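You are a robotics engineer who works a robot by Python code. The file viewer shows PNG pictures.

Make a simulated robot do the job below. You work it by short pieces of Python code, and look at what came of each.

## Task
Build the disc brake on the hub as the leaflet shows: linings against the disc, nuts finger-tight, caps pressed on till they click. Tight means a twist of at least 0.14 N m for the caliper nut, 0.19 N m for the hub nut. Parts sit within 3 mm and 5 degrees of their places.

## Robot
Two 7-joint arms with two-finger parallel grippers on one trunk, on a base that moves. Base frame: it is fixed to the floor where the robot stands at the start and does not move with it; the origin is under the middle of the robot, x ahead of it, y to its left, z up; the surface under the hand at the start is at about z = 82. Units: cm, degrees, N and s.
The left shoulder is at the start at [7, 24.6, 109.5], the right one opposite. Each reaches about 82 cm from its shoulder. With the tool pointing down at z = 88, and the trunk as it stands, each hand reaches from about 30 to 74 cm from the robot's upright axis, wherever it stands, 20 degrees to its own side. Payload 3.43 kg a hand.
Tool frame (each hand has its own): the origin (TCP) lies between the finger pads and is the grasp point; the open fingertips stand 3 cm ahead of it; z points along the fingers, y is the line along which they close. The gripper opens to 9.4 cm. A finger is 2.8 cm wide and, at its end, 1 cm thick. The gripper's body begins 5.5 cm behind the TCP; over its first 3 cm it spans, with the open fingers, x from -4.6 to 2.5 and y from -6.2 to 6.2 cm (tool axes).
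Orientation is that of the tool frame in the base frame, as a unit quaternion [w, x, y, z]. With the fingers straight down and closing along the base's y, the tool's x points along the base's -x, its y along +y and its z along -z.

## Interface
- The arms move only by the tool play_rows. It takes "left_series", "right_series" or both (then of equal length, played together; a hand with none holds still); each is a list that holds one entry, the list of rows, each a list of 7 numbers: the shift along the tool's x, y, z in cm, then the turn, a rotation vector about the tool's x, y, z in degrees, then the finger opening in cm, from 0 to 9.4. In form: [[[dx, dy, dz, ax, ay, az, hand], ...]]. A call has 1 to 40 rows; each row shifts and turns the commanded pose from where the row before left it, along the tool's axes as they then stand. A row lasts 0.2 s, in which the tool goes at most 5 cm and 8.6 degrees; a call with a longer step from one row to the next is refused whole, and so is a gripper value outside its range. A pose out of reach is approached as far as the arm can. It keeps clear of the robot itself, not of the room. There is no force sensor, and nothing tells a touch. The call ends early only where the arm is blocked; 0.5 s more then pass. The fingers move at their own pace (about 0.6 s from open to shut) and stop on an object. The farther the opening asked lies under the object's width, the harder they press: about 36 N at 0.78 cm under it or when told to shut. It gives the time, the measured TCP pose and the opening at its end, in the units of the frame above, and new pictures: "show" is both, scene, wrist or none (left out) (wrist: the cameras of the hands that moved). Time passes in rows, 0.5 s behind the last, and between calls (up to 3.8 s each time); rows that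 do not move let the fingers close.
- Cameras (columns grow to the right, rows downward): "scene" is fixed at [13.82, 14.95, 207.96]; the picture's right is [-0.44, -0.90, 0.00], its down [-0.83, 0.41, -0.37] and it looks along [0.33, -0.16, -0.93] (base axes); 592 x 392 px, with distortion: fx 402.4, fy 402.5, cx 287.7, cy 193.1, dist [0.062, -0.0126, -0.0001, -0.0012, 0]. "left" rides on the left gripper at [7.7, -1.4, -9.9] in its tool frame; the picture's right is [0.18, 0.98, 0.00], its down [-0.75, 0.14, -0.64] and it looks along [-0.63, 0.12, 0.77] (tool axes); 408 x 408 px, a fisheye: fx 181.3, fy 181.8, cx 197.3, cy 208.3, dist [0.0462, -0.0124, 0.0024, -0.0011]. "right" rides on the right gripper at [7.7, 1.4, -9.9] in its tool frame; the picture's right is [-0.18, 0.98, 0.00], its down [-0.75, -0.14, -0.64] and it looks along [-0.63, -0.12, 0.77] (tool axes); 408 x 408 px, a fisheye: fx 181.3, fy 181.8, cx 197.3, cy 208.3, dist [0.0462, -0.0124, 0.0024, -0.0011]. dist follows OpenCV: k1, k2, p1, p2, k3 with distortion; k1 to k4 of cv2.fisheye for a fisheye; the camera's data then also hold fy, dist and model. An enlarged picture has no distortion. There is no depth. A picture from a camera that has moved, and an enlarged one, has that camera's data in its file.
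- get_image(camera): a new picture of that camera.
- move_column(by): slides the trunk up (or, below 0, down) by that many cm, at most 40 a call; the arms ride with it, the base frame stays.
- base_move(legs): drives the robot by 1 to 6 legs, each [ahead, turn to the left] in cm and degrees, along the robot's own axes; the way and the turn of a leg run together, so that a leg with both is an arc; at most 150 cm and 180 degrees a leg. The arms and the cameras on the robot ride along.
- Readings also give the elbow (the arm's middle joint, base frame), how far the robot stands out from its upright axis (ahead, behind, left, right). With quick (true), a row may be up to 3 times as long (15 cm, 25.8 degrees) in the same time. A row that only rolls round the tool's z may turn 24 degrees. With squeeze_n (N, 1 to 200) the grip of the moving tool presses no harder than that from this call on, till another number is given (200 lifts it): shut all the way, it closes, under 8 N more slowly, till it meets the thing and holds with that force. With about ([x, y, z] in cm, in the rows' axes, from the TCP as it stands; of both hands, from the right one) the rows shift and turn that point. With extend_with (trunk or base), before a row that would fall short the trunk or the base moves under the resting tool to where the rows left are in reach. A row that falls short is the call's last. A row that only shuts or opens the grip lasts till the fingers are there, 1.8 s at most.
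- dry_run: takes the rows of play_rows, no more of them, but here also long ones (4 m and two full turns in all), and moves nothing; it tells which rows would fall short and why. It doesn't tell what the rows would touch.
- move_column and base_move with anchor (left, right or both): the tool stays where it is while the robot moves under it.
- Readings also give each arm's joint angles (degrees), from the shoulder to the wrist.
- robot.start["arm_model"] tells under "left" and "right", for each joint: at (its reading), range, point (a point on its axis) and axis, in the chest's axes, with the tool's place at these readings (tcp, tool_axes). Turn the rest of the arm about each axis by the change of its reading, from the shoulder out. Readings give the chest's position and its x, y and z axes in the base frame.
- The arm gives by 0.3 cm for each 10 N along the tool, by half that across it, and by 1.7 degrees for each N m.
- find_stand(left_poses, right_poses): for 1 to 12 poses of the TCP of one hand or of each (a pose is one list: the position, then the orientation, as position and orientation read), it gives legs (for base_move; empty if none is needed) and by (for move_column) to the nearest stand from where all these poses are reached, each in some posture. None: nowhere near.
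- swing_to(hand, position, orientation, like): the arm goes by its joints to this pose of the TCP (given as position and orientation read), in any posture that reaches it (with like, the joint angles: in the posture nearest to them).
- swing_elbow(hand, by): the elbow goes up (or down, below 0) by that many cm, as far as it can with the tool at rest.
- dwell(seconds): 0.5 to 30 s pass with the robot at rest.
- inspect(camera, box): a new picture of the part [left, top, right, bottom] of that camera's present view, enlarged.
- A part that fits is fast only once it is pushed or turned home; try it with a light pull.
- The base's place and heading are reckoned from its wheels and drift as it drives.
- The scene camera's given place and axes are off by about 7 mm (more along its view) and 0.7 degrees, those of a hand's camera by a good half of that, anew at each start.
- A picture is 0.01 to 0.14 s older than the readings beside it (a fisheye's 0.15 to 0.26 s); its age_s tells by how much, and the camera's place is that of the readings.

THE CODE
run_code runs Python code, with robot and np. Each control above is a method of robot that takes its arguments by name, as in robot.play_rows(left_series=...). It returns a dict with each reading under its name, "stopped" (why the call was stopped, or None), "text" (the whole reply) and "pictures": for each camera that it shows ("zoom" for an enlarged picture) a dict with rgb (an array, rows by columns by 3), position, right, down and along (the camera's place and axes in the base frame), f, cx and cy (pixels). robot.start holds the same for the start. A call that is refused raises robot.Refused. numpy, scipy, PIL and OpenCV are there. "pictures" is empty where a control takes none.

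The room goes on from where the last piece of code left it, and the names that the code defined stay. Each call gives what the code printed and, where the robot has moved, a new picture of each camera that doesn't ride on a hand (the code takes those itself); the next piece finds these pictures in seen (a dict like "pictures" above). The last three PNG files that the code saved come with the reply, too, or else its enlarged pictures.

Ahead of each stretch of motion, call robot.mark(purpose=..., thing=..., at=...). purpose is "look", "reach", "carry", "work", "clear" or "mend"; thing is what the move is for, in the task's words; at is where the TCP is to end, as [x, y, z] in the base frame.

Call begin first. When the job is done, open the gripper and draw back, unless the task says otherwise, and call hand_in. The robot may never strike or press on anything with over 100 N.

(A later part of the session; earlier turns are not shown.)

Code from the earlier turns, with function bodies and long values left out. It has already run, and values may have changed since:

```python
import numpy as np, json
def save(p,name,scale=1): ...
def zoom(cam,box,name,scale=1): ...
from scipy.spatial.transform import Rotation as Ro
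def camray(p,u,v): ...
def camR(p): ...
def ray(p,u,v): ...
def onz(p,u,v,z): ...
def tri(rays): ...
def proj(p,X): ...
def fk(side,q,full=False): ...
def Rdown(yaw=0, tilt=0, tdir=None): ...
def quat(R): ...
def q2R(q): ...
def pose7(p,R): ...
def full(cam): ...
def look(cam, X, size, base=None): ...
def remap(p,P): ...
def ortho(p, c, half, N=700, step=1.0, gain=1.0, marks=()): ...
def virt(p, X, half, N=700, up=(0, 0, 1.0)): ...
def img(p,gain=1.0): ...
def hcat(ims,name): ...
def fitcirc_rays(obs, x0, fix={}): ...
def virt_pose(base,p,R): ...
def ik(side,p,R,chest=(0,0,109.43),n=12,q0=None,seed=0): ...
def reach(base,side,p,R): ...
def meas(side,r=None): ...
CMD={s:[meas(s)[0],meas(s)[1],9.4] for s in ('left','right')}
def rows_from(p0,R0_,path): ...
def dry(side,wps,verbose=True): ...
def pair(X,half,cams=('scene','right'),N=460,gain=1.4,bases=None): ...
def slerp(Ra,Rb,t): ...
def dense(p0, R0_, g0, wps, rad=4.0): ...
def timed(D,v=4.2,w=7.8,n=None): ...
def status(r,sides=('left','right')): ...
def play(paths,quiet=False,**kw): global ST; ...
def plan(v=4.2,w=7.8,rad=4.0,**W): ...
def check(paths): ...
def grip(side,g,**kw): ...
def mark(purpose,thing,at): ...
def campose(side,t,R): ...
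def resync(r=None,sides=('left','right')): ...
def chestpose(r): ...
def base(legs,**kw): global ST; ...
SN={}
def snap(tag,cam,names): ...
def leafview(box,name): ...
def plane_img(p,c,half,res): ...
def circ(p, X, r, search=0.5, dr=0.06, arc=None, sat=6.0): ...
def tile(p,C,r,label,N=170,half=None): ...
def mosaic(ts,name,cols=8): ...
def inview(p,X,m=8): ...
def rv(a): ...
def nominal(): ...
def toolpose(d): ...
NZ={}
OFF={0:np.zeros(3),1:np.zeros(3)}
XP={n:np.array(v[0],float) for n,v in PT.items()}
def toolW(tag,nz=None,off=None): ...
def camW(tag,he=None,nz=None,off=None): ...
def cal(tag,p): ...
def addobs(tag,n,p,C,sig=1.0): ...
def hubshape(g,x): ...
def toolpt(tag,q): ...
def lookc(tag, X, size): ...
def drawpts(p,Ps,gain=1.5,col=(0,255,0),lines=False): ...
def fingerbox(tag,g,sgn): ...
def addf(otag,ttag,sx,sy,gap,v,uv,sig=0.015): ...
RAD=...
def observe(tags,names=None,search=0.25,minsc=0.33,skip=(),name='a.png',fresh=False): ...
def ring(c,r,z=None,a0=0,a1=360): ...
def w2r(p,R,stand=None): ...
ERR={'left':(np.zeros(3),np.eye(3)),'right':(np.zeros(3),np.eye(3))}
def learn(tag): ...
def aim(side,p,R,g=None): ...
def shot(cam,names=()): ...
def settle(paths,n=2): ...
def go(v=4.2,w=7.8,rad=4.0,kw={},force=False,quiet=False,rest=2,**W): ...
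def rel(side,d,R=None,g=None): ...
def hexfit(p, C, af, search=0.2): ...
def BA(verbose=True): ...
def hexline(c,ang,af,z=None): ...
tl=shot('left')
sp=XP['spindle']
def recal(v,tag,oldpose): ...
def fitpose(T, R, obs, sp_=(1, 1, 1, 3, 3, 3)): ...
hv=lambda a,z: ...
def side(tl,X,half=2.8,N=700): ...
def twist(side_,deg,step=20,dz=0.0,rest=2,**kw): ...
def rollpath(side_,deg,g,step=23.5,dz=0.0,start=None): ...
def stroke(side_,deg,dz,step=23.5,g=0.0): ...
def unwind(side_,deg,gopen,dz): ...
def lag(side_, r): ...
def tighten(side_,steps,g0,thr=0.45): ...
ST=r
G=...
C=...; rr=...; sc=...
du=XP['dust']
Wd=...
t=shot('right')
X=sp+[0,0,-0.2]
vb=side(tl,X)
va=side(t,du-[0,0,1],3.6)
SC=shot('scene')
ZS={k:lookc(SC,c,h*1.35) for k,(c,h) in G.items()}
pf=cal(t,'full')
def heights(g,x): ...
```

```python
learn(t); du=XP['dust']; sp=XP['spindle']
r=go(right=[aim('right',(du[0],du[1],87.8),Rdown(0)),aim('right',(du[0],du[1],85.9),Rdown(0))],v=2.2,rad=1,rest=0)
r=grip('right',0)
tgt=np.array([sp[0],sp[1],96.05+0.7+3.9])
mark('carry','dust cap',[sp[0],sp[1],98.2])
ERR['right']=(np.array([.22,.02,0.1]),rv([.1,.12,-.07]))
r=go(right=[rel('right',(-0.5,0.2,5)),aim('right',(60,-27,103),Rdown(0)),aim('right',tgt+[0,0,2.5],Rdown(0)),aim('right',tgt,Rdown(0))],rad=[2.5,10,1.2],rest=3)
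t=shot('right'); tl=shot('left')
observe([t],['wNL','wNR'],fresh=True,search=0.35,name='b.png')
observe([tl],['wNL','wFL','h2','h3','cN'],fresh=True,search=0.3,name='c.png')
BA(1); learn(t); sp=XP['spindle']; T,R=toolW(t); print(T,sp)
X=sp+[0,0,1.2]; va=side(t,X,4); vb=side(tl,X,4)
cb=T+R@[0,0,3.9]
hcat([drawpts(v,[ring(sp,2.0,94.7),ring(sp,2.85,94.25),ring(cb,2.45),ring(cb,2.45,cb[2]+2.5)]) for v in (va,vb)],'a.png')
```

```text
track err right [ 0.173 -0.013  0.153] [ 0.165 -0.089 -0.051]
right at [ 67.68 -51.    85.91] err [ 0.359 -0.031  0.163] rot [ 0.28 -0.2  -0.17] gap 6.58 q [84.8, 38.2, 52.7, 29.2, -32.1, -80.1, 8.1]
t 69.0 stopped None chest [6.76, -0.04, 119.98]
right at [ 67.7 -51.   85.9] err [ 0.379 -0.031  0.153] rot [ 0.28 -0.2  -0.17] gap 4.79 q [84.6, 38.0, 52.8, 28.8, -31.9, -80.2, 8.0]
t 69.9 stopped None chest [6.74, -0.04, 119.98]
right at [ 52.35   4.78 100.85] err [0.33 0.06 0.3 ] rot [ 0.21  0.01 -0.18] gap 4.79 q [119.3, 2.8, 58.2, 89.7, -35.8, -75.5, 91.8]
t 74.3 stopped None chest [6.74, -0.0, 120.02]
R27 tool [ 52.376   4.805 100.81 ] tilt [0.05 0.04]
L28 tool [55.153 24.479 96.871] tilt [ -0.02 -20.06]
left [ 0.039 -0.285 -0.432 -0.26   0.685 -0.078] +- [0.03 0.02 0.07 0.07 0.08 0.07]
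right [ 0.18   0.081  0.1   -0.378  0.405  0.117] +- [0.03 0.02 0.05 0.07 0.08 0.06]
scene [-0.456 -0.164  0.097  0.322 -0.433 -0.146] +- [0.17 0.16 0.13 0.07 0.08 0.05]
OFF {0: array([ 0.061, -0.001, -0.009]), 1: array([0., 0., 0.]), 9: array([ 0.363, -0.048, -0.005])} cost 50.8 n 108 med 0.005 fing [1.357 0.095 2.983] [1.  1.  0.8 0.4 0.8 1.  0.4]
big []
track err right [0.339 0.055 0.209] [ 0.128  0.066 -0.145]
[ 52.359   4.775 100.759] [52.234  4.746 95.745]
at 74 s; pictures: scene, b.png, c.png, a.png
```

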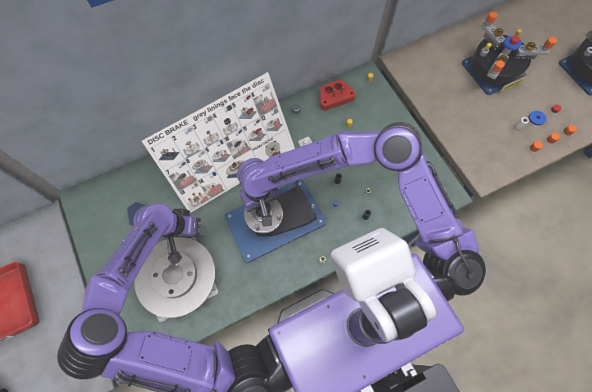

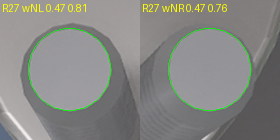

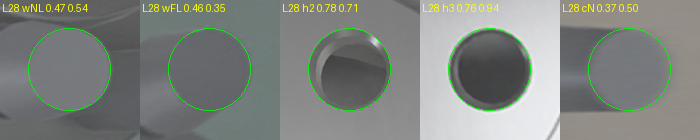

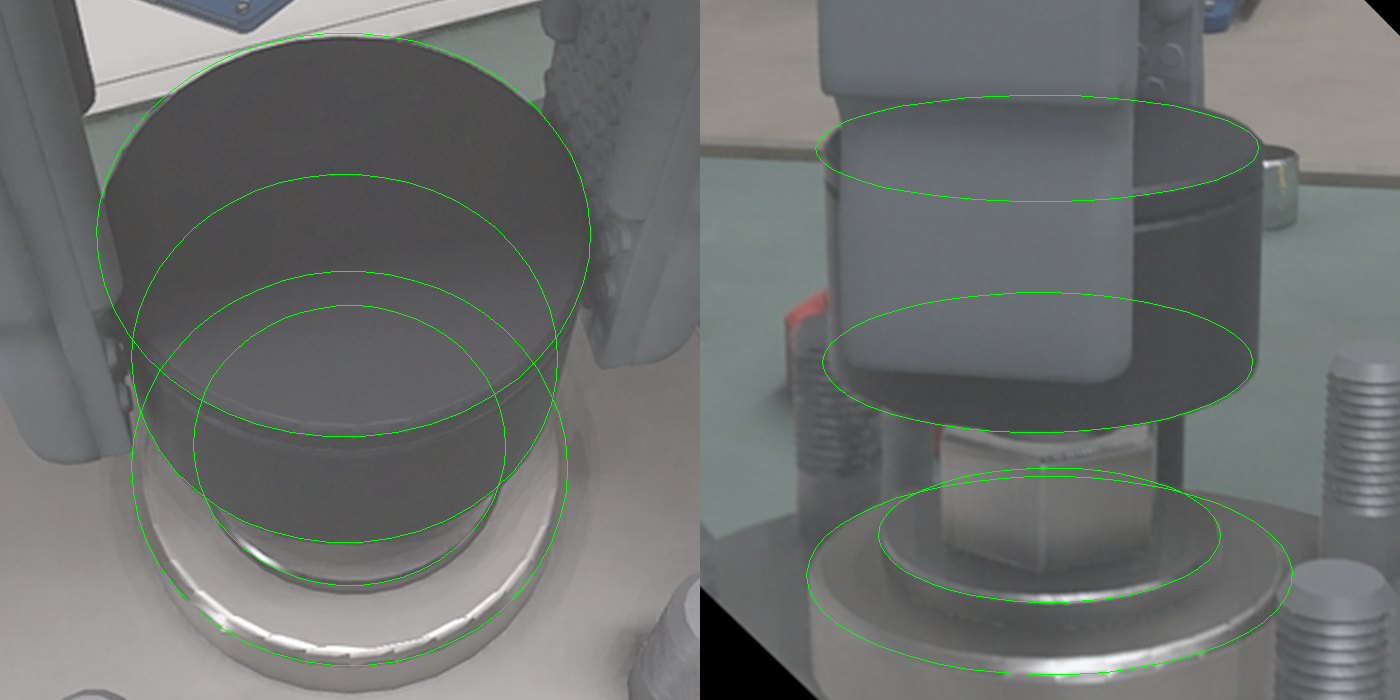

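```python
mark('work','dust cap',[sp[0],sp[1],98.1])
r=go(right=[rel('right',(-0.05,-0.03,-0.6)),rel('right',(-0.05,-0.03,-2.5))],v=0.7,rad=0.1,rest=1)
X=sp+[0,0,-0.2]; v0=side(tl,X,4)
r=go(right=[rel('right',(0,0,-0.7))],v=0.25)
t=shot('right'); vb=side(tl,X,4); c0=np.array([sp[0],sp[1],94.3])
hcat([drawpts(v,[ring(sp,2.85,94.25),ring(c0,2.45,a0=20,a1=190)]) for v in (v0,vb)],'a.png')
```

```text
right at [52.22  4.6  98.44] err [ 0.25 -0.09  0.39] rot [ 0.33  0.12 -0.3 ] gap 4.79 q [117.6, 1.9, 56.3, 89.9, -38.3, -72.0, 91.3]
t 75.8 stopped None chest [6.73, 0.01, 120.03]
right at [52.24  4.67 98.24] err [ 0.27 -0.02  0.89] rot [ 0.33 -0.22 -0.18] gap 4.79 q [117.4, 1.6, 56.1, 89.5, -38.3, -71.8, 91.1]
t 77.3 stopped None chest [6.55, 0.04, 119.94]
R29 tool [52.274  4.699 98.3  ] tilt [0.36 0.14]
at 77 s; pictures: scene, a.png
```

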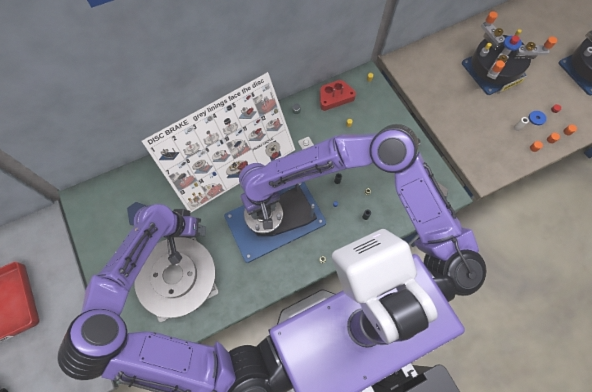

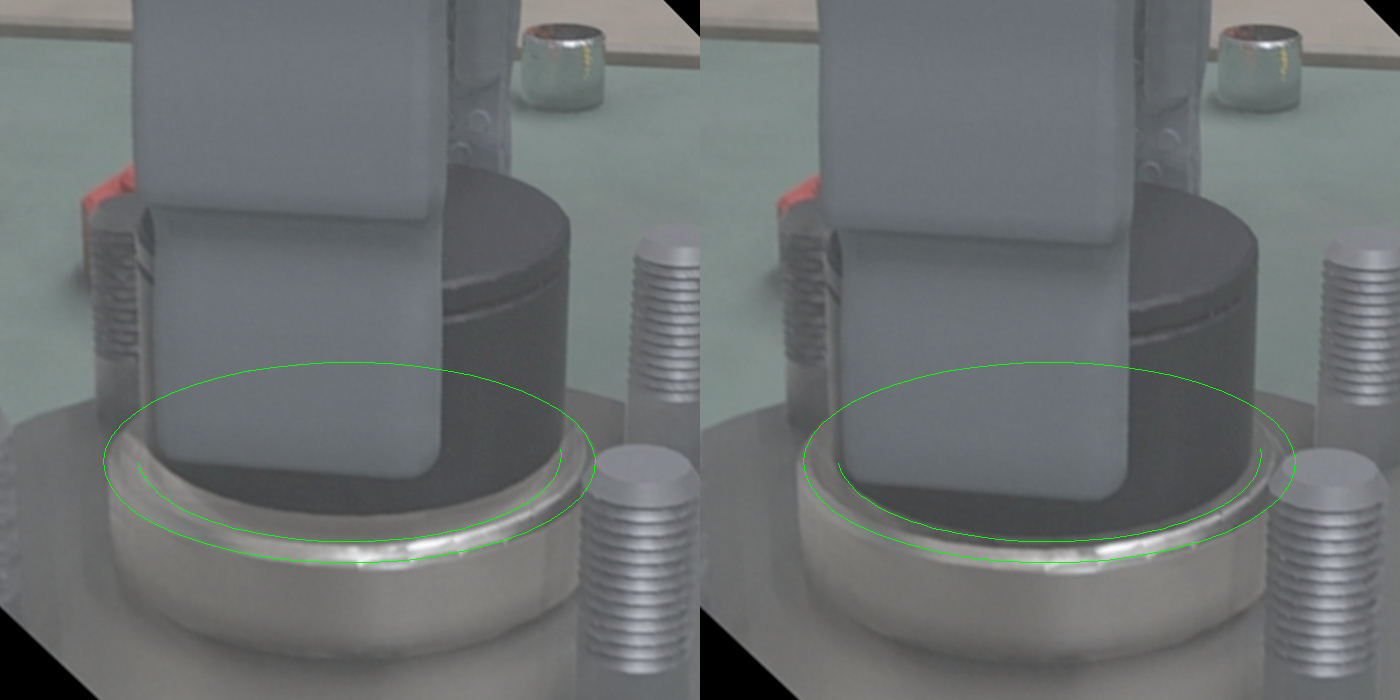

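```python
v0=vb
r=go(right=[rel('right',(0,0,0.92))],v=0.4)
t=shot('right'); vb=side(tl,X,4)
hcat([drawpts(v,[ring(sp,2.85,94.25),ring(c0,2.45,a0=20,a1=190)]) for v in (v0,vb)],'a.png')
```

```text
right at [52.24  4.67 98.24] err [ 0.27 -0.02 -0.03] rot [ 0.33 -0.11 -0.18] gap 4.79 q [117.4, 2.2, 56.7, 90.1, -38.7, -72.4, 91.8]
t 78.6 stopped None chest [6.75, 0.06, 119.92]
R30 tool [52.277  4.699 98.299] tilt [0.26 0.13]
at 79 s; pictures: scene, a.png
```

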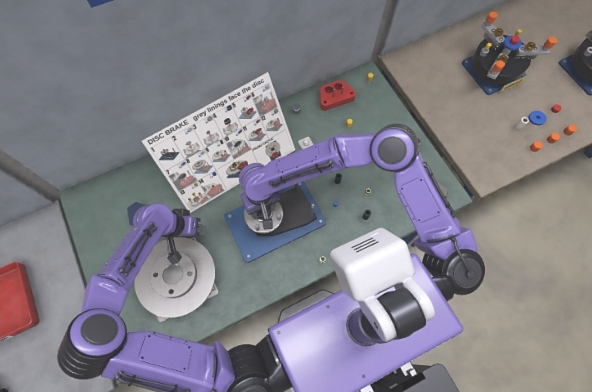

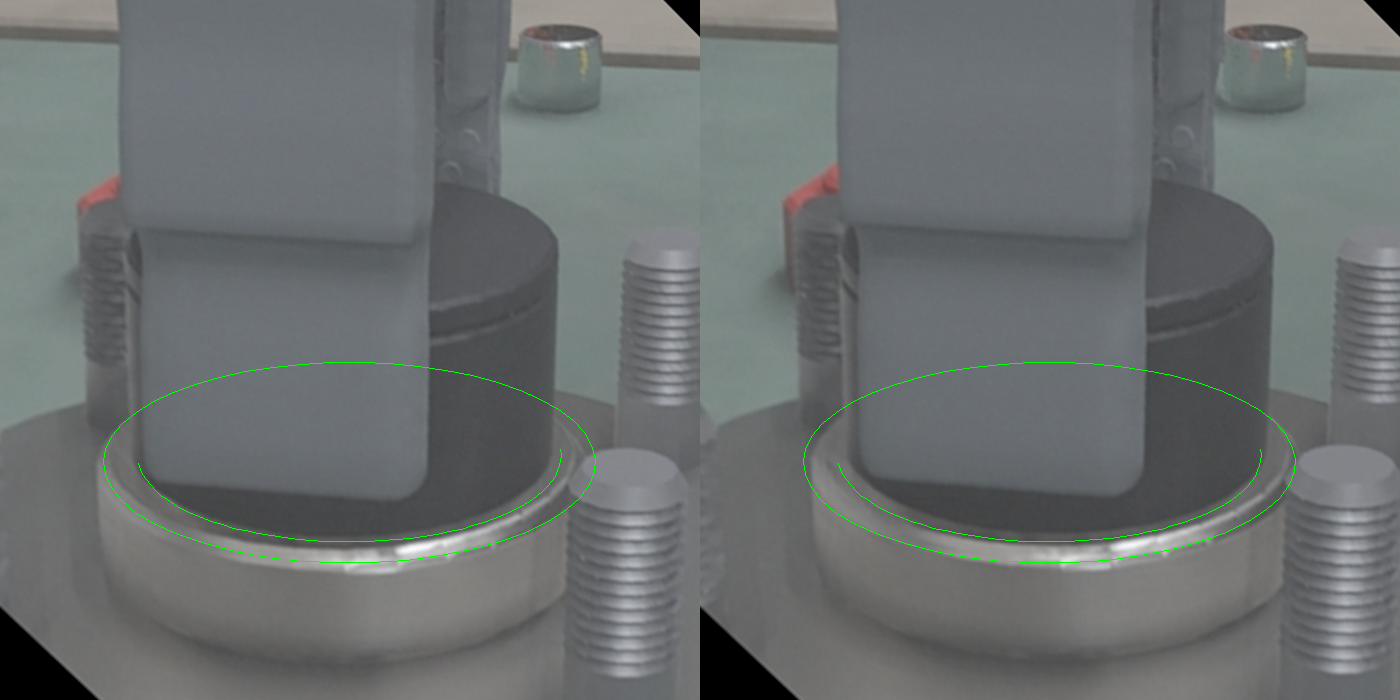

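```python
p=cal('R0','full')
for z in (10,15,20,25,30):
    print(z,'front',onz(p,432/2,128/2,z).round(1),onz(p,492/2,123/2,z).round(1),'column foot',onz(p,411/2,33/2,z).round(1),onz(p,492/2,25/2,z).round(1))
def chest_base():
    c,h=chestpose(ST); return c,h
def vdry(basep,side_,wps,dz=0):
    # dry run of world poses as if the base stood at basep=(x,y,heading)
    c,h=chest_base(); Z=rv([0,0,h]); out=[]
    for w in wps:
        p,R=virt_pose(basep,w[0],w[1]); out.append((Z@p+[c[0],c[1],-dz],Z@R))
    return dry(side_,out)['text']
for b in [(15,0.9,12)]:
    print('cal',vdry(b,'right',[((60,-25,103),Rdown(0)),((84,-39.3,96),Rdown(-5)),((84.1,-39.35,90),Rdown(-5)),((82,-38,97),Rdown(-5)),((60,-15,104),Rdown(60)),((52.2,-8.1,105),Rdown(90)),((52.2,-8.1,92),Rdown(90))]))
    print('pist',vdry(b,'right',[((60,-25,103),Rdown(0)),((85,-24,92),Rdown(0,8)),((86.4,-24,86.7),Rdown(0,8)),((60,-15,104),Rdown(60)),((50.3,-4.9,101),Rdown(90)),((50.3,-4.9,91),Rdown(90))]))
    print('pad',vdry(b,'right',[((50,-35,100),Rdown(0)),((37.5,-50.5,92),Rdown(-65)),((37.5,-50.5,85.2),Rdown(-65)),((45,-35,100),Rdown(0)),((52,-6,101),Rdown(0)),((52,-6,91),Rdown(0))]))
```

```text
10 front [19.9 -7.6 10. ] [20.1 10.6 10. ] column foot [-11.2  -8.2  10. ] [-11.9  15.6  10. ]
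15 front [20.2 -8.2 15. ] [20.5  9.3 15. ] column foot [-9.5 -8.8 15. ] [-10.2  14.   15. ]
20 front [20.5 -8.7 20. ] [20.8  7.9 20. ] column foot [-7.9 -9.3 20. ] [-8.6 12.5 20. ]
25 front [20.9 -9.3 25. ] [21.1  6.6 25. ] column foot [-6.2 -9.8 25. ] [-6.9 11.  25. ]
30 front [21.2 -9.8 30. ] [21.5  5.3 30. ] column foot [ -4.6 -10.4  30. ] [-5.2  9.5 30. ]
cal every row is in reach
pist every row is in reach
pad right hand would fall short: row 4, 5, 6 (row 4: joint 4 at its end (1 is at the shoulder); short by 8.0 cm and 23.0 degrees; another posture of the arm reaches the last pose; with extend_with the robot looks for a place from which the rows are in reach)
at 79 s; pictures: scene
```

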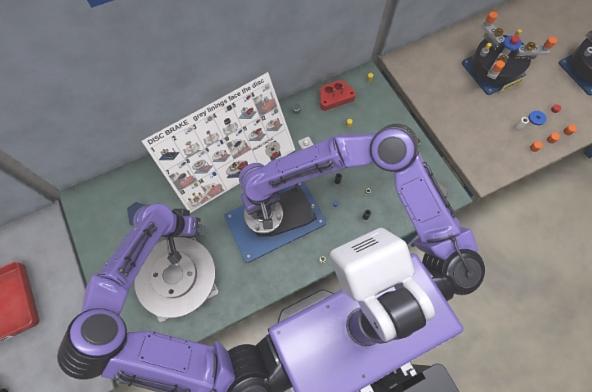

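```python
mark('clear','dust cap',[sp[0],sp[1],103])
r=grip('right',5.9,quiet=True)
mark('reach','lower caliper half',[84.1,-39.35,90.3])
r=go(right=[rel('right',(0,0,5.5)),aim('right',(70,-31,102),Rdown(-5.3),5.2)],rad=3,rest=0)
r=base([[8.5,12]],anchor='both')
```

```text
right at [ 69.93 -31.26 101.84] err [ 0.269 -0.205  0.049] rot [0.36 0.17 0.23] gap 5.18 q [110.8, 34.0, 51.4, 61.3, -34.2, -91.3, 49.9]
t 82.4 stopped None chest [6.73, 0.05, 119.94]
clock: 85.1
left_position: [55.53, 24.37, 96.83]
left_orientation: [0.042, 0.257, 0.95, -0.169]
left_finger_gap: 1.03
left_joint angles: [133.0, 34.4, 29.0, 113.9, -27.6, -46.6, 3.2]
left_elbow: [33.23, 45.32, 135.43]
right_position: [70.14, -31.29, 101.76]
right_orientation: [0.0, 0.046, 0.999, 0.001]
right_finger_gap: 5.18
right_joint angles: [136.2, 75.3, 38.5, 102.3, -51.0, -98.0, 68.3]
right_elbow: [40.87, -47.19, 124.97]
trunk travel left (down, up): [-78.2, 5.8]
robot x, y, heading: [15.27, 0.68, 11.8]
stands out: [53.0, 27.2, 47.5, 59.1]
chest position: [15.3, 0.84, 120.23]
chest axes: [[0.9787, 0.2054, -0.0004], [-0.2054, 0.9787, 0.0003], [0.0005, -0.0002, 1.0]]
at 85 s; pictures: scene
```

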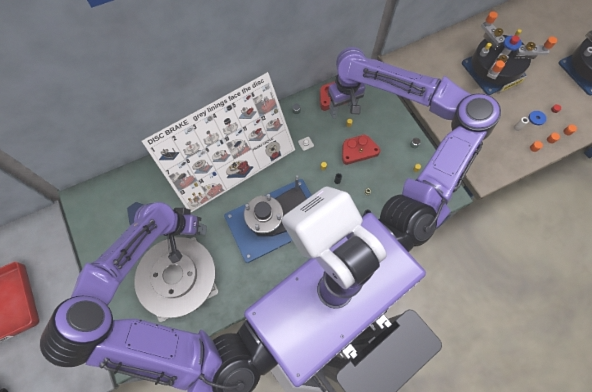

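```python
STAND=2; OFF[2]=np.zeros(3)
for s in ('left','right'):
    p,R=meas(s); ERR[s]=(p-CMD[s][0],R@CMD[s][1].T)
r=go(right=[aim('right',(80,-38.5,99),Rdown(-5.3)),aim('right',(82.5,-39.3,95),Rdown(-5.3))],rest=3)
t=shot('right'); tl=shot('left')
for k,c,r_ in (('lA',(83.45,-34.0,85.3),.56),('lB',(82.5,-44.4,85.3),.56),('bA',(87.5,-37.7,85.3),1.53),('bB',(87.2,-41.5,85.3),1.53)):
    XP[k]=onz(ZS['cal_lo'],*proj(ZS['cal_lo'],np.array({'lA':(83.03,-33.68,85.7),'lB':(82.05,-43.97,85.7),'bA':(87.08,-37.37,85.7),'bB':(86.72,-41.15,85.7)}[k]))[0],85.3); RAD[k]=r_; SN[SC]['z_'+k]=ZS['cal_lo']
observe([SC],['lA','lB','bA','bB'],search=0.3,name='c.png')
observe([t],['lA','lB','bA','bB','yel2','yel1','pist1'],fresh=True,search=0.7,name='b.png')
observe([tl],['wNL','wFL','wNR','wFR','h2','h3','cN','cF'],fresh=True,search=0.7,name='d.png')
save(SN[t]['full'],'r.png',2)
```

```text
right at [ 82.44 -39.1   95.12] err [ 0.419 -0.035  0.089] rot [ 0.36  0.17 -0.09] gap 5.18 q [106.9, 52.2, 43.5, 54.0, -36.6, -83.8, 33.7]
t 87.0 stopped None chest [15.25, 0.86, 120.23]
R31 tool [ 82.509 -39.065  95.06 ] tilt [-0.07  0.04]
L32 tool [55.514 24.392 96.875] tilt [ -0.31 -20.04]
at 87 s; pictures: scene, b.png, d.png, r.png
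```

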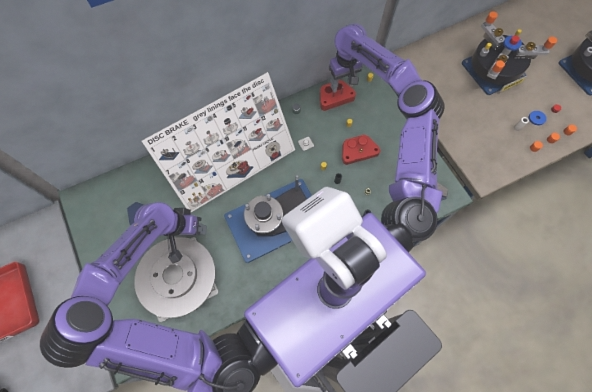

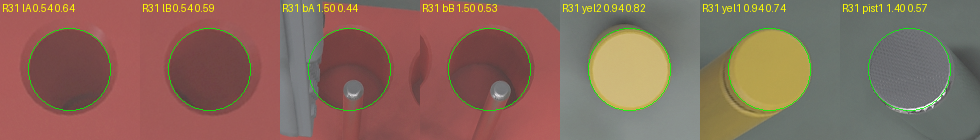

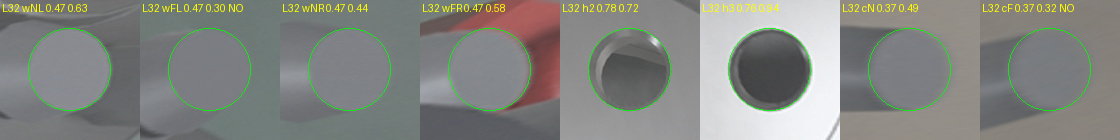

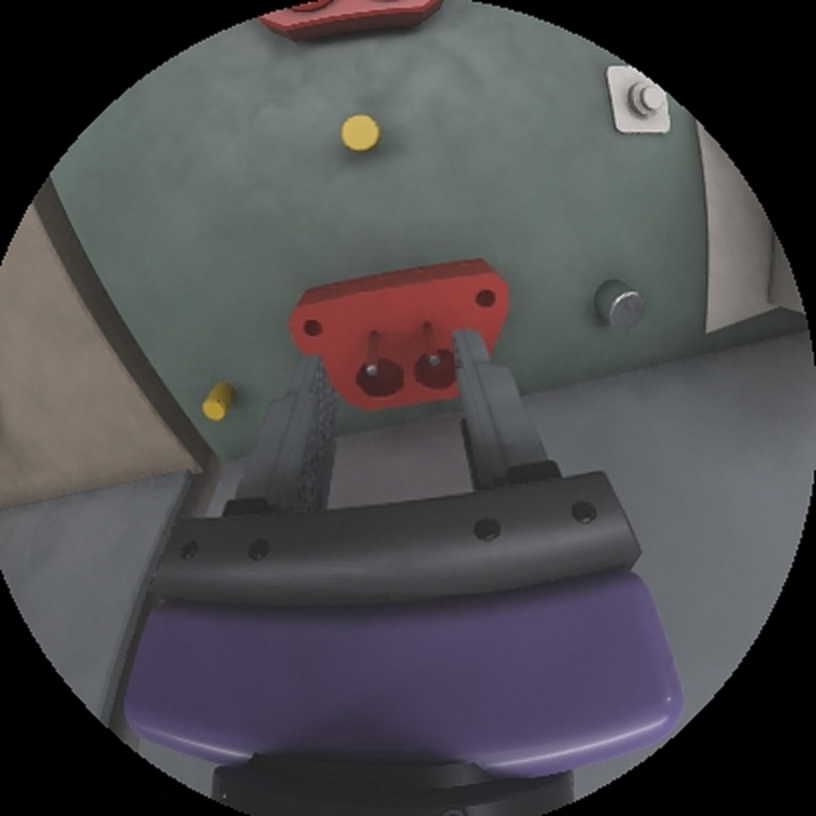

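```python
def calshape(g,x): return np.r_[(g('lA')[2]-g('lB')[2])/.01,(g('bA')[2]-g('lA')[2])/.02,(g('bB')[2]-g('lA')[2])/.02,(np.linalg.norm(g('lA')-g('lB'))-10.4)/.02,(np.linalg.norm(g('uA')-g('uB'))-10.4)/.02]
EXTRA=[hubshape,heights,calshape]
BA(1)
for k in ('lA','lB','bA','bB','pist1','yel1','yel2','cN','cF'): print(k,XP[k])
mid=(XP['lA']+XP['lB'])/2; u=(XP['lA']-XP['lB']); u/=np.linalg.norm(u); fw=np.array([u[1],-u[0],0]); print(mid,np.degrees(np.arctan2(fw[1],fw[0])))
for k in ('bA','bB'): print((XP[k]-mid)@fw,(XP[k]-mid)@u)
zc=lookc(t,mid+fw*2+[0,0,1],7); vc=virt(zc,mid+fw*2+[0,0,1],6.5,800); vs_=virt(cal(SC,ZS['cal_lo']),mid+fw*2+[0,0,1],7,800)
pins=[mid+fw*1.13+u*s*1.6 for s in (1,-1)]
Ls=[ring(q,.28) for q in pins]+[ring(q+[0,0,4.1],.28) for q in pins]+[[mid-fw*1.3+u*5.6+[0,0,dz],mid-fw*1.3-u*5.6+[0,0,dz]] for dz in (0,82-mid[2])]
hcat([drawpts(v,Ls,1.6) for v in (vc,vs_)],'a.png')
```

```text
left [ 0.039 -0.29  -0.439 -0.284  0.69  -0.069] +- [0.03 0.02 0.06 0.07 0.07 0.06]
right [ 0.181  0.077  0.095 -0.385  0.399  0.099] +- [0.03 0.02 0.05 0.06 0.08 0.06]
scene [-0.466 -0.232  0.117  0.357 -0.436 -0.152] +- [0.15 0.15 0.13 0.07 0.07 0.05]
OFF {0: array([ 0.062, -0.011, -0.016]), 1: array([0., 0., 0.]), 9: array([ 0.362, -0.057, -0.016]), 2: array([-0.154, -0.164, -0.05 ])} cost 52.7 n 125 med 0.005 fing [1.356 0.095 2.978] [1.  0.9 0.7 0.4 0.8 1.  0.3]
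big []
lA [ 83.304 -33.871  85.087]
lB [ 82.3   -44.225  85.088]
bA [ 87.365 -37.579  85.088]
bB [ 87.001 -41.362  85.088]
pist1 [ 86.444 -23.951  84.597]
yel1 [ 86.249 -54.66   84.578]
yel2 [ 72.633 -38.112  84.58 ]
cN [47.026 -9.258 96.103]
cF [57.425 -9.266 96.103]
[ 82.802 -39.048  85.088] -5.539941336677407
4.399801134061801 1.9022567419620202
4.402495171437937 -1.897402958763794
at 87 s; pictures: a.png
```

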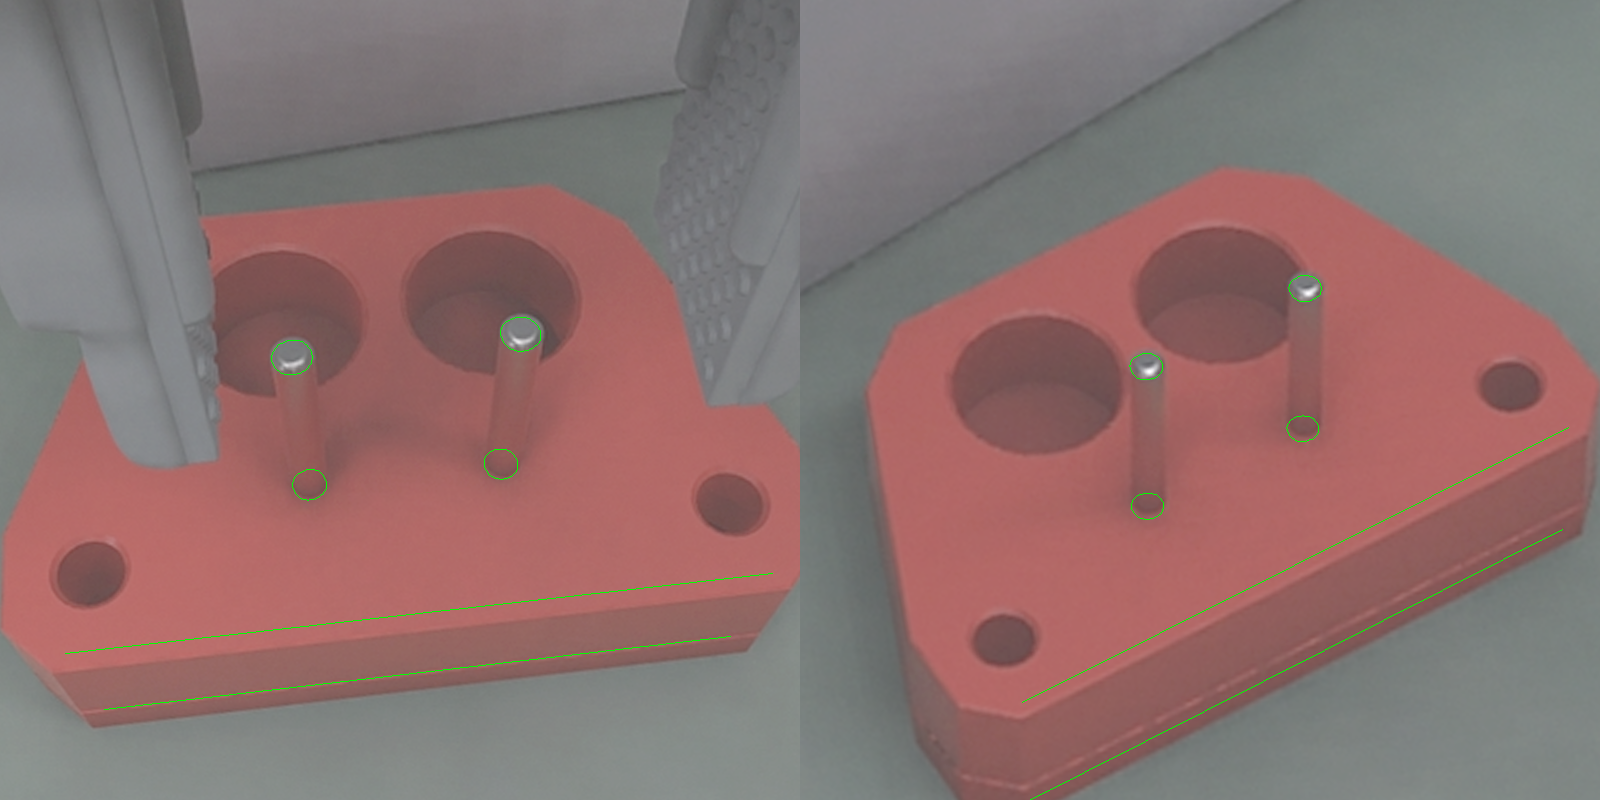

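```python
cN,cF=XP['cN'],XP['cF']
ims=[]
for tg in ('S1','R1','L1'):
    v=virt(cal(tg,'bolt'),[cN[0]-.5,cN[1]-1,84.3],2.4,500)
    ims.append(drawpts(v,[ring(cN,.5,z) for z in (83.7,84.2,84.7)],2.2))
hcat(ims,'a.png')
```

```text
at 87 s; pictures: a.png
```

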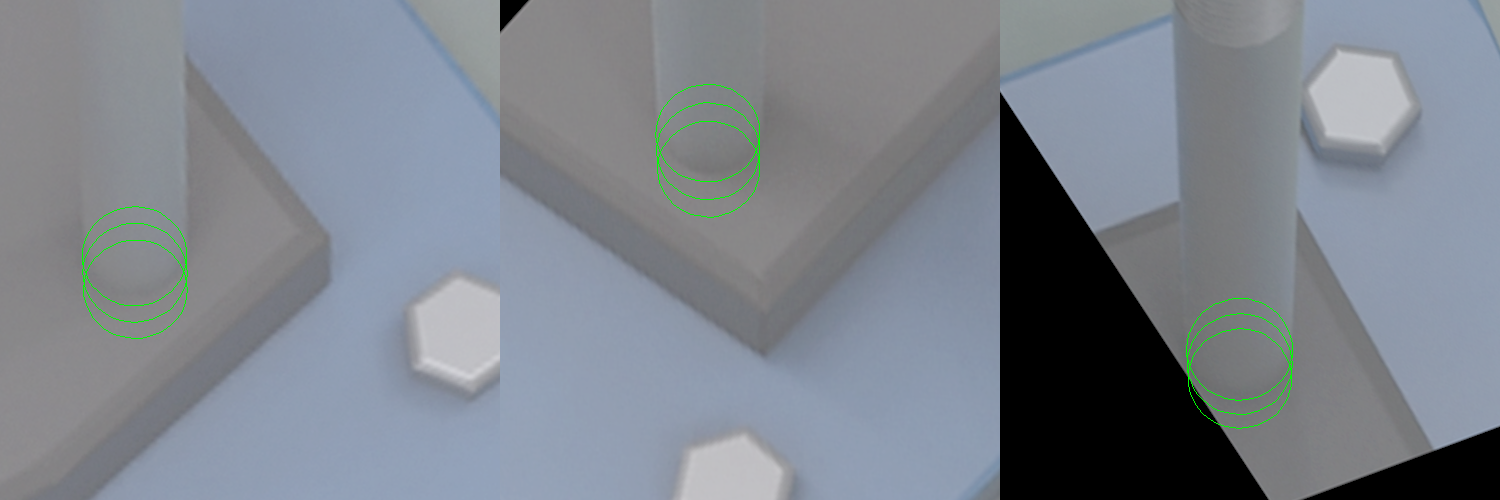

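```python
learn(t); ang=np.degrees(np.arctan2(fw[1],fw[0])); gp=mid+fw*1.1; gp[2]=88.9
r=go(right=[aim('right',gp+[0,0,3.6],Rdown(ang)),aim('right',gp,Rdown(ang))],v=2.2,rad=1,rest=1)
r=grip('right',0)
cm=(cN+cF)/2; tgt=np.array([cm[0],cm[1]+1.1,103.7])
mark('carry','lower caliper half',[tgt[0],tgt[1],91.7])
W=[rel('right',(-1,0.3,7)),aim('right',(60,-19,105),Rdown(60)),aim('right',tgt+[0,-2,1.6],Rdown(90)),aim('right',tgt,Rdown(90))]
r=go(right=W,rad=[3.5,8,1.2],v=3.6,rest=3)
t=shot('right'); tl=shot('left'); save(SN[t]['full'],'r.png',2)
T,R=toolW(t); X=T+[0,0,-5]; vb=side(tl,X,8,800); va=side(t,X,7,800)
hcat([drawpts(v,[ring(cN,.375),ring(cF,.375)]) for v in (va,vb)],'a.png')
```

```text
track err right [ 0.488 -0.009  0.066] [ 0.278  0.112 -0.05 ]
right at [ 84.07 -39.29  88.8 ] err [ 0.473 -0.336 -0.034] rot [0.4  0.22 0.17] gap 5.18 q [93.4, 44.8, 45.5, 39.5, -31.3, -78.9, 25.5]
t 88.5 stopped None chest [15.27, 0.86, 120.23]
right at [ 84.07 -39.29  88.8 ] err [ 0.473 -0.336 -0.034] rot [ 0.27 -0.    0.05] gap 3.76 q [93.4, 44.8, 45.4, 39.5, -31.3, -78.8, 25.6]
t 89.4 stopped None chest [15.26, 0.89, 120.23]
right at [ 52.25  -8.33 103.68] err [ 0.351 -0.341  0.046] rot [ 0.12  0.11 -0.34] gap 3.76 q [129.5, 54.8, 56.2, 137.2, -48.7, -89.0, 21.9]
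t 93.5 stopped None chest [15.29, 0.91, 120.21]
R33 tool [ 52.075  -8.459 103.684] tilt [-0.02 -0.2 ]
L34 tool [55.409 24.197 96.873] tilt [ -0.34 -20.03]
at 94 s; pictures: scene, r.png, a.png
```

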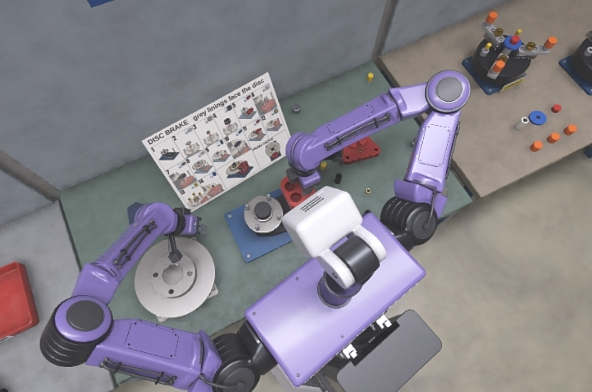

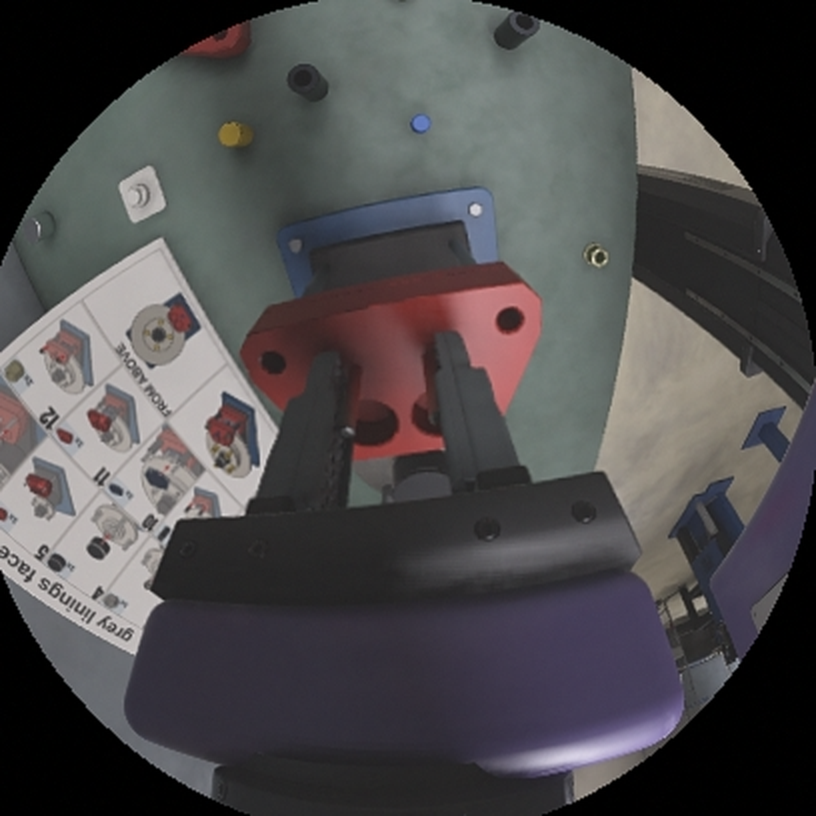

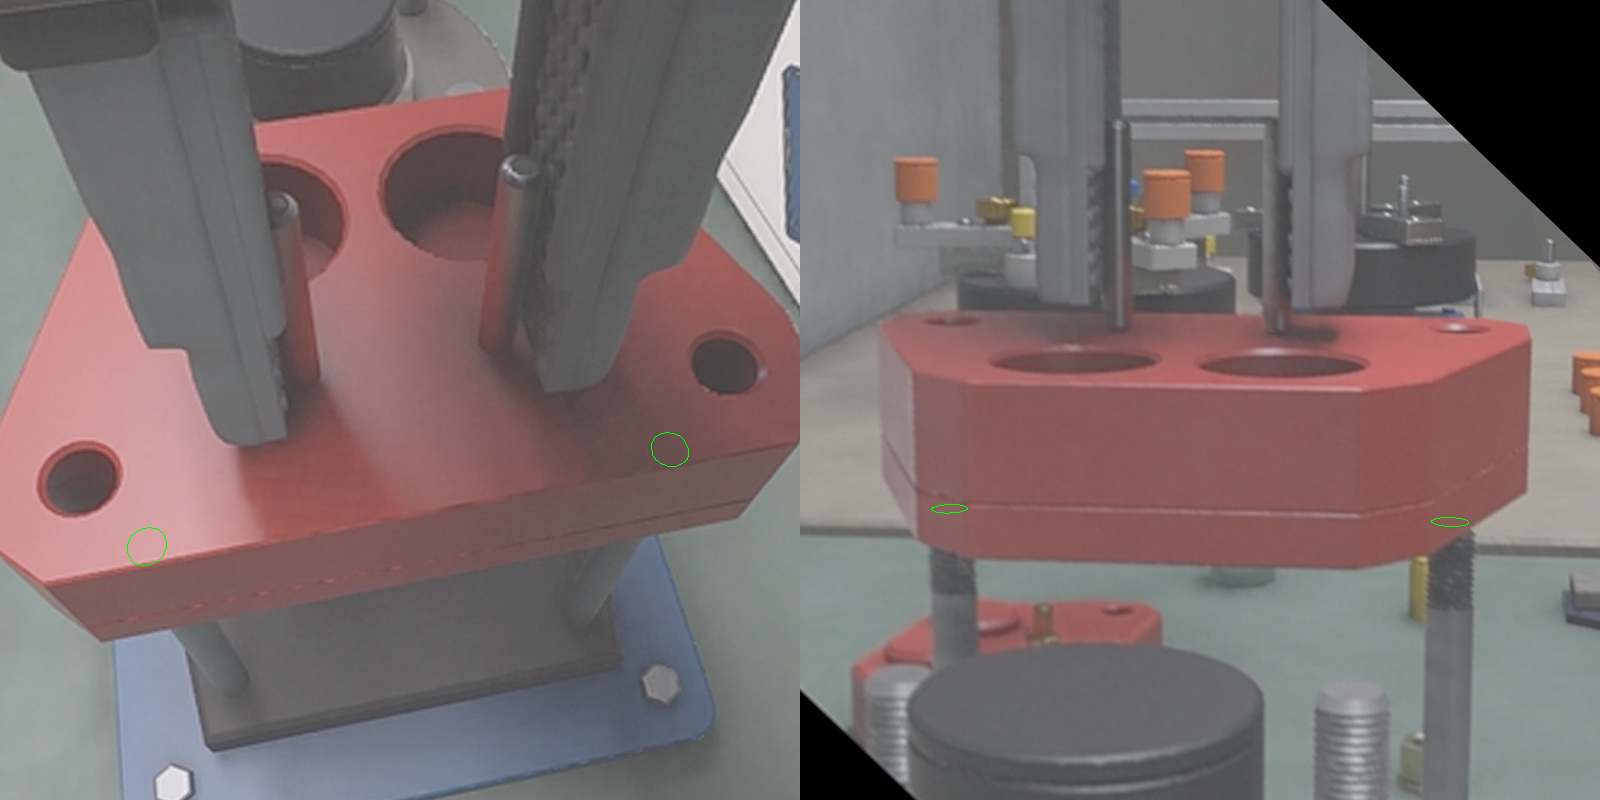

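```python
XP['boltN']=np.array([44.9,-12.1,83.6]); 
hs=[]
for tg in ('S1','R1','L1'):
    p=cal(tg,'bolt'); C,rr,sc=circ(p,XP['boltN'],0.47,search=0.8,dr=0.05); h=hexfit(p,C,0.9); hs.append(ray(p,*proj(p,h[0])[0])); print(h); addobs(tg,'boltN',p,h[0],1.5)
XP['boltN'],e=tri(hs); print(XP['boltN'],e)
XP['boltF']=XP['boltN']+[2*(52.23-XP['boltN'][0]),0,0]
def obsbolt(tag,n,search=0.4):
    p=lookc(tag,XP[n],2.0); C,rr,sc=circ(p,XP[n],0.47,search=search,dr=0.05); h=hexfit(p,C,0.9); print(tag,n,h[0]-XP[n],round(h[2],2),round(h[3],2))
    if h[3]>0.35: addobs(tag,n,p,h[0],1.5)
    return tile(p,h[0],0.47,tag+n)
ts=[obsbolt(t,'boltN'),obsbolt(t,'boltF')]
SC=shot('scene'); ts+=[obsbolt(SC,'boltF')]; mosaic(ts,'d.png',3)
observe([t],['blue','yel3','sp1','peg','pist1'],fresh=True,search=0.4,minsc=0.28,name='b.png')
observe([tl],['wNL','wFL','wNR','h2','h3'],fresh=True,search=0.3,name='c.png')
def bolts(g,x): return np.r_[(g('boltN')[2]-g('boltF')[2])/.01,(g('boltN')[1]-g('boltF')[1]-g('cN')[1]+g('cF')[1])/.02,((g('boltN')+g('boltF')-g('cN')-g('cF'))[0])/.02]
EXTRA=[hubshape,heights,calshape,bolts]
```

```text
(array([ 44.824, -11.566,  83.6  ]), np.float64(59.99997260511231), np.float64(0.9160720934711892), np.float64(0.5960857647333133))
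(array([ 44.814, -11.587,  83.6  ]), np.float64(0.24060147146041355), np.float64(0.9189008235247069), np.float64(0.6655137805593513))
(array([ 44.854, -11.528,  83.6  ]), np.float64(4.436515355250538e-05), np.float64(0.9000002626150715), np.float64(0.7104683963717147))
[ 44.84  -11.57   83.509] [0.01598250271656518, 0.006594867337283589, 0.01225278068031946]
R33 boltN [-0.162 -0.03   0.   ] 0.89 0.72
R33 boltF [-0.09  -0.054  0.   ] 0.92 0.45
S35 boltF [-0.091 -0.377  0.   ] 0.95 0.12
at 94 s; pictures: d.png, b.png, c.png
```

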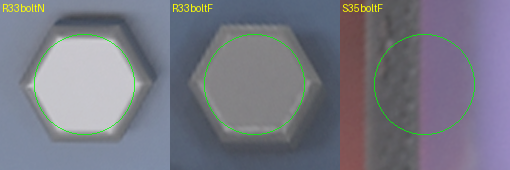

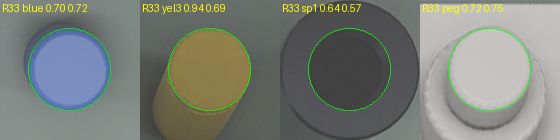

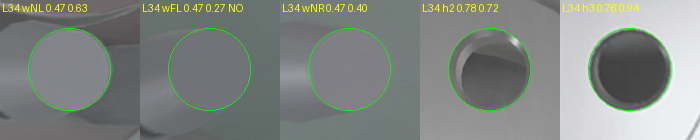

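```python
old={k:camW(k) for k in (t,tl)}
BA(1); cN,cF=XP['cN'],XP['cF']; T,R=toolW(t); print('tool',T,NZ[t],cN,cF)
vb2=recal(vb,tl,old[tl])
# part frame: origin between the holes on the top face (hole lip), x to the far stud, y to the hub, z up
Tc=T+R@[1.1,0,3.81]; Rc=np.c_[-R[:,1],-R[:,0],-R[:,2]]
if Rc[0,0]<0: Rc=np.c_[R[:,1],-R[:,0],-R[:,2]]
print(Rc)
obs=[]; ts=[]
for m,r_ in (((-5.2,0,0),.545),((5.2,0,0),.545),((1.9,4.4,0),1.5)):
    c=Tc+Rc@np.array(m); p=lookc(t,c,r_*1.5+.8); C,rr,sc=circ(p,c,r_,search=0.4,dr=0.03); print(C,rr,sc); obs.append((p,m,proj(p,C)[0])); ts.append(tile(p,C,rr,''))
mosaic(ts,'b.png',3)
obs+=[(vb2,(1.6,1.1,0.1),(319,328)),(vb2,(-1.6,1.1,0.1),(478,331)),(vb2,(1.6,1.1,4.1),(320,123)),(vb2,(5.2,0,0.08),(152,319)),(vb2,(-5.2,0,0.08),(663,327)),(vb2,(1.9,4.4,0.1),(274,359)),(vb2,(-1.9,4.4,0.1),(483,362)),(recal(va,t,old[t]),(1.6,1.1,4.1),(517,166))]
Tc,Rc=fitpose(Tc,Rc,obs)
def report(Tc,Rc,h):
    for m,s_ in (((-5.2,0,-h),cN),((5.2,0,-h),cF)): q=Tc+Rc@np.array(m); print('hole',q,'stud-hole',s_-q)
    print('part rot',np.degrees(Ro.from_matrix(Rc).as_rotvec()))
report(Tc,Rc,3.1)
L_=[ring(Tc+Rc@np.array(m),r_) for m,r_ in (((-5.2,0,0.1),.65),((5.2,0,0.1),.65),((1.9,4.4,0.1),1.6),((-1.9,4.4,0.1),1.6),((1.6,1.1,4.1),.3),((-1.6,1.1,4.1),.3))]+[ring(c,.5,z) for c in (cN,cF) for z in (84.83,93)]
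hcat([drawpts(v,L_) for v in (recal(va,t,old[t]),vb2)],'a.png')
```

```text
left [ 0.036 -0.289 -0.443 -0.273  0.718 -0.079] +- [0.03 0.02 0.06 0.07 0.07 0.06]
right [ 0.183  0.079  0.097 -0.358  0.398  0.09 ] +- [0.03 0.02 0.05 0.06 0.07 0.06]
scene [-0.433 -0.249  0.15   0.364 -0.416 -0.148] +- [0.13 0.15 0.13 0.07 0.06 0.05]
OFF {0: array([ 0.072, -0.005, -0.023]), 1: array([0., 0., 0.]), 9: array([ 0.376, -0.053, -0.024]), 2: array([-0.127, -0.137, -0.049])} cost 55.6 n 138 med 0.005 fing [1.359 0.094 2.978] [1.1 0.9 0.6 0.4 0.8 1.  0.4]
big []
tool [ 52.162  -8.408 103.669] [ 0.059  0.024 -0.015  0.013 -0.068  0.022] [47.026 -9.26  96.11 ] [57.426 -9.267 96.109]
[[ 1.     0.004 -0.001]
 [-0.004  1.     0.003]
 [ 0.001 -0.003  1.   ]]
[46.952 -9.465 99.858] 0.547272506315066 0.751697838306427
[57.385 -9.453 99.867] 0.5463484413465951 0.6941376328468323
[54.06  -5.069 99.85 ] 1.516915374263889 0.534529983997345
fit res [0.05  0.03  0.029 0.02  0.006 0.083 0.069 0.049 0.026 0.023 0.059] drot [-1.22 -0.24  0.26]
hole [46.941 -9.563 96.847] stud-hole [ 0.085  0.303 -0.738]
hole [57.341 -9.562 96.899] stud-hole [ 0.085  0.295 -0.79 ]
part rot [-1.408 -0.286  0.   ]
at 94 s; pictures: b.png, a.png
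```

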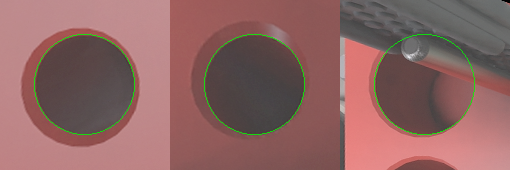

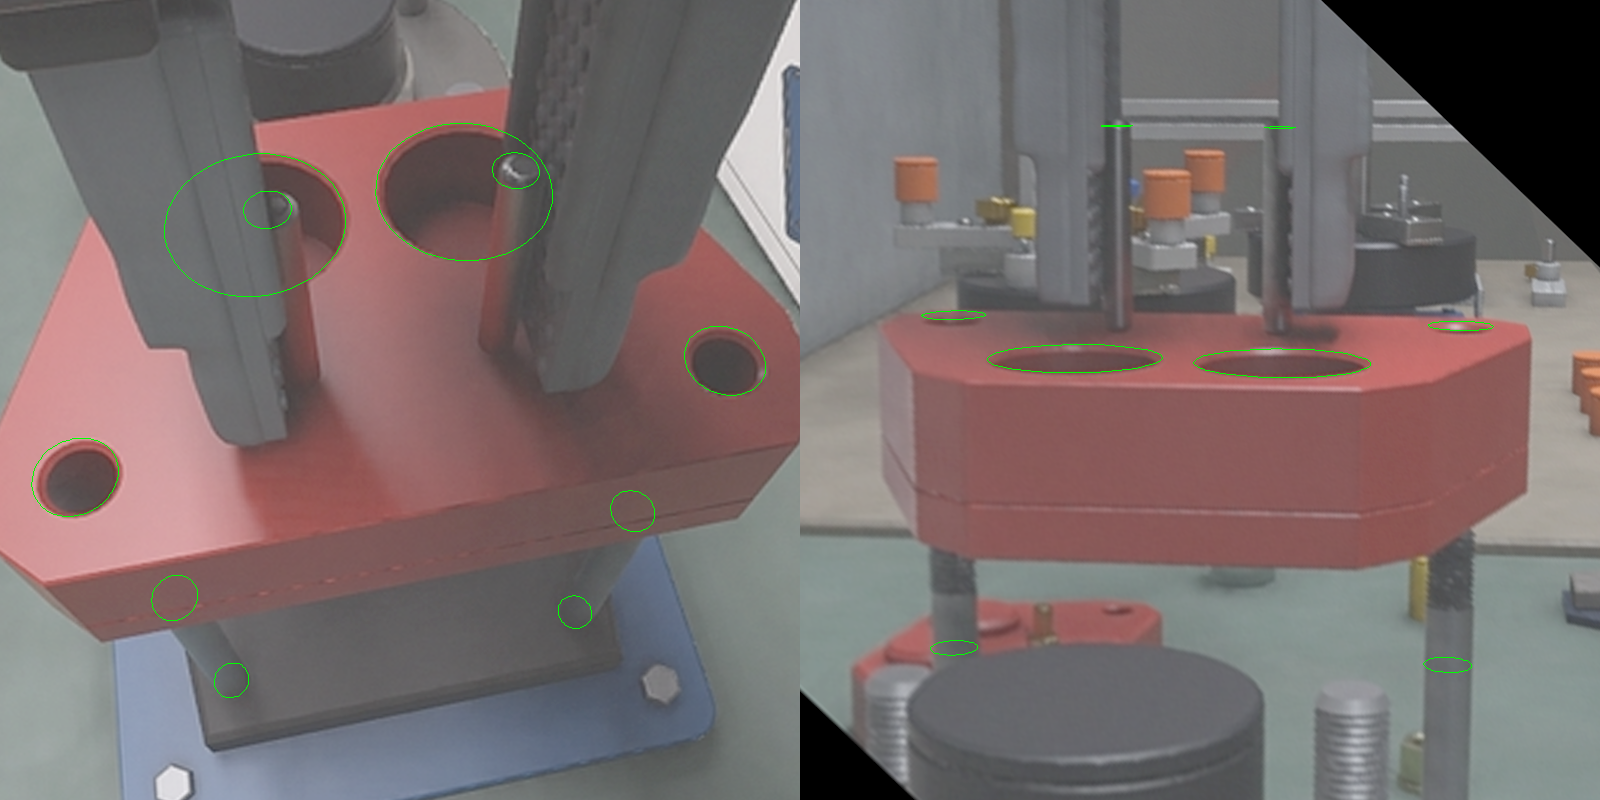

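```python
obs2=[(p,(m[0],m[1],4.2) if m[2]>4 else m,(uv[0],uv[1]-2) if (m[2]>4 and p is vb2) else uv) for p,m,uv in obs]
Tc,Rc=fitpose(Tc,Rc,obs2); report(Tc,Rc,3.1)
```

```text
fit res [0.045 0.015 0.028 0.021 0.019 0.059 0.055 0.049 0.029 0.02  0.019] drot [ 0.3   0.02 -0.02]
hole [46.938 -9.551 96.829] stud-hole [ 0.088  0.291 -0.719]
hole [57.338 -9.554 96.877] stud-hole [ 0.088  0.287 -0.768]
part rot [-1.11  -0.266 -0.018]
at 94 s; pictures: none, as the robot has not moved
```

```python
def moved(side_,d,rot,about,g=None):
    # command pose after turning the hand by rot (deg, world) about the world point 'about' and shifting by d; T is the hand's true place
    Q=rv(rot); return (CMD[side_][0]+(Q@(T-about)+about-T)+np.array(d,float),Q@CMD[side_][1],g)
hb=Tc+Rc@[0,0,-3.1]
a=moved('right',(0.085,0.27,-0.3),(0.8,0.15,0),hb); b=moved('right',(0.085,0.27,-2.2),(0.8,0.15,0),hb)
r=go(right=[a,b],v=0.5,rad=0.1)
t2=shot('right'); T2,_=toolW(t2); X=T2+[0,0,-5]
hcat([img(side(t2,X,7,700),1.5),img(side(tl,X,8,700),1.5)],'a.png')
```

```text
right at [ 52.41  -8.14 101.52] err [ 0.408 -0.326  0.071] rot [ 0.13  0.13 -0.26] gap 3.76 q [126.5, 54.4, 54.7, 137.2, -53.9, -85.4, 21.4]
t 95.9 stopped None chest [15.33, 0.93, 120.21]
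R36 tool [ 52.297  -8.172 101.574] tilt [-0.2   0.63]
at 96 s; pictures: scene, a.png
```

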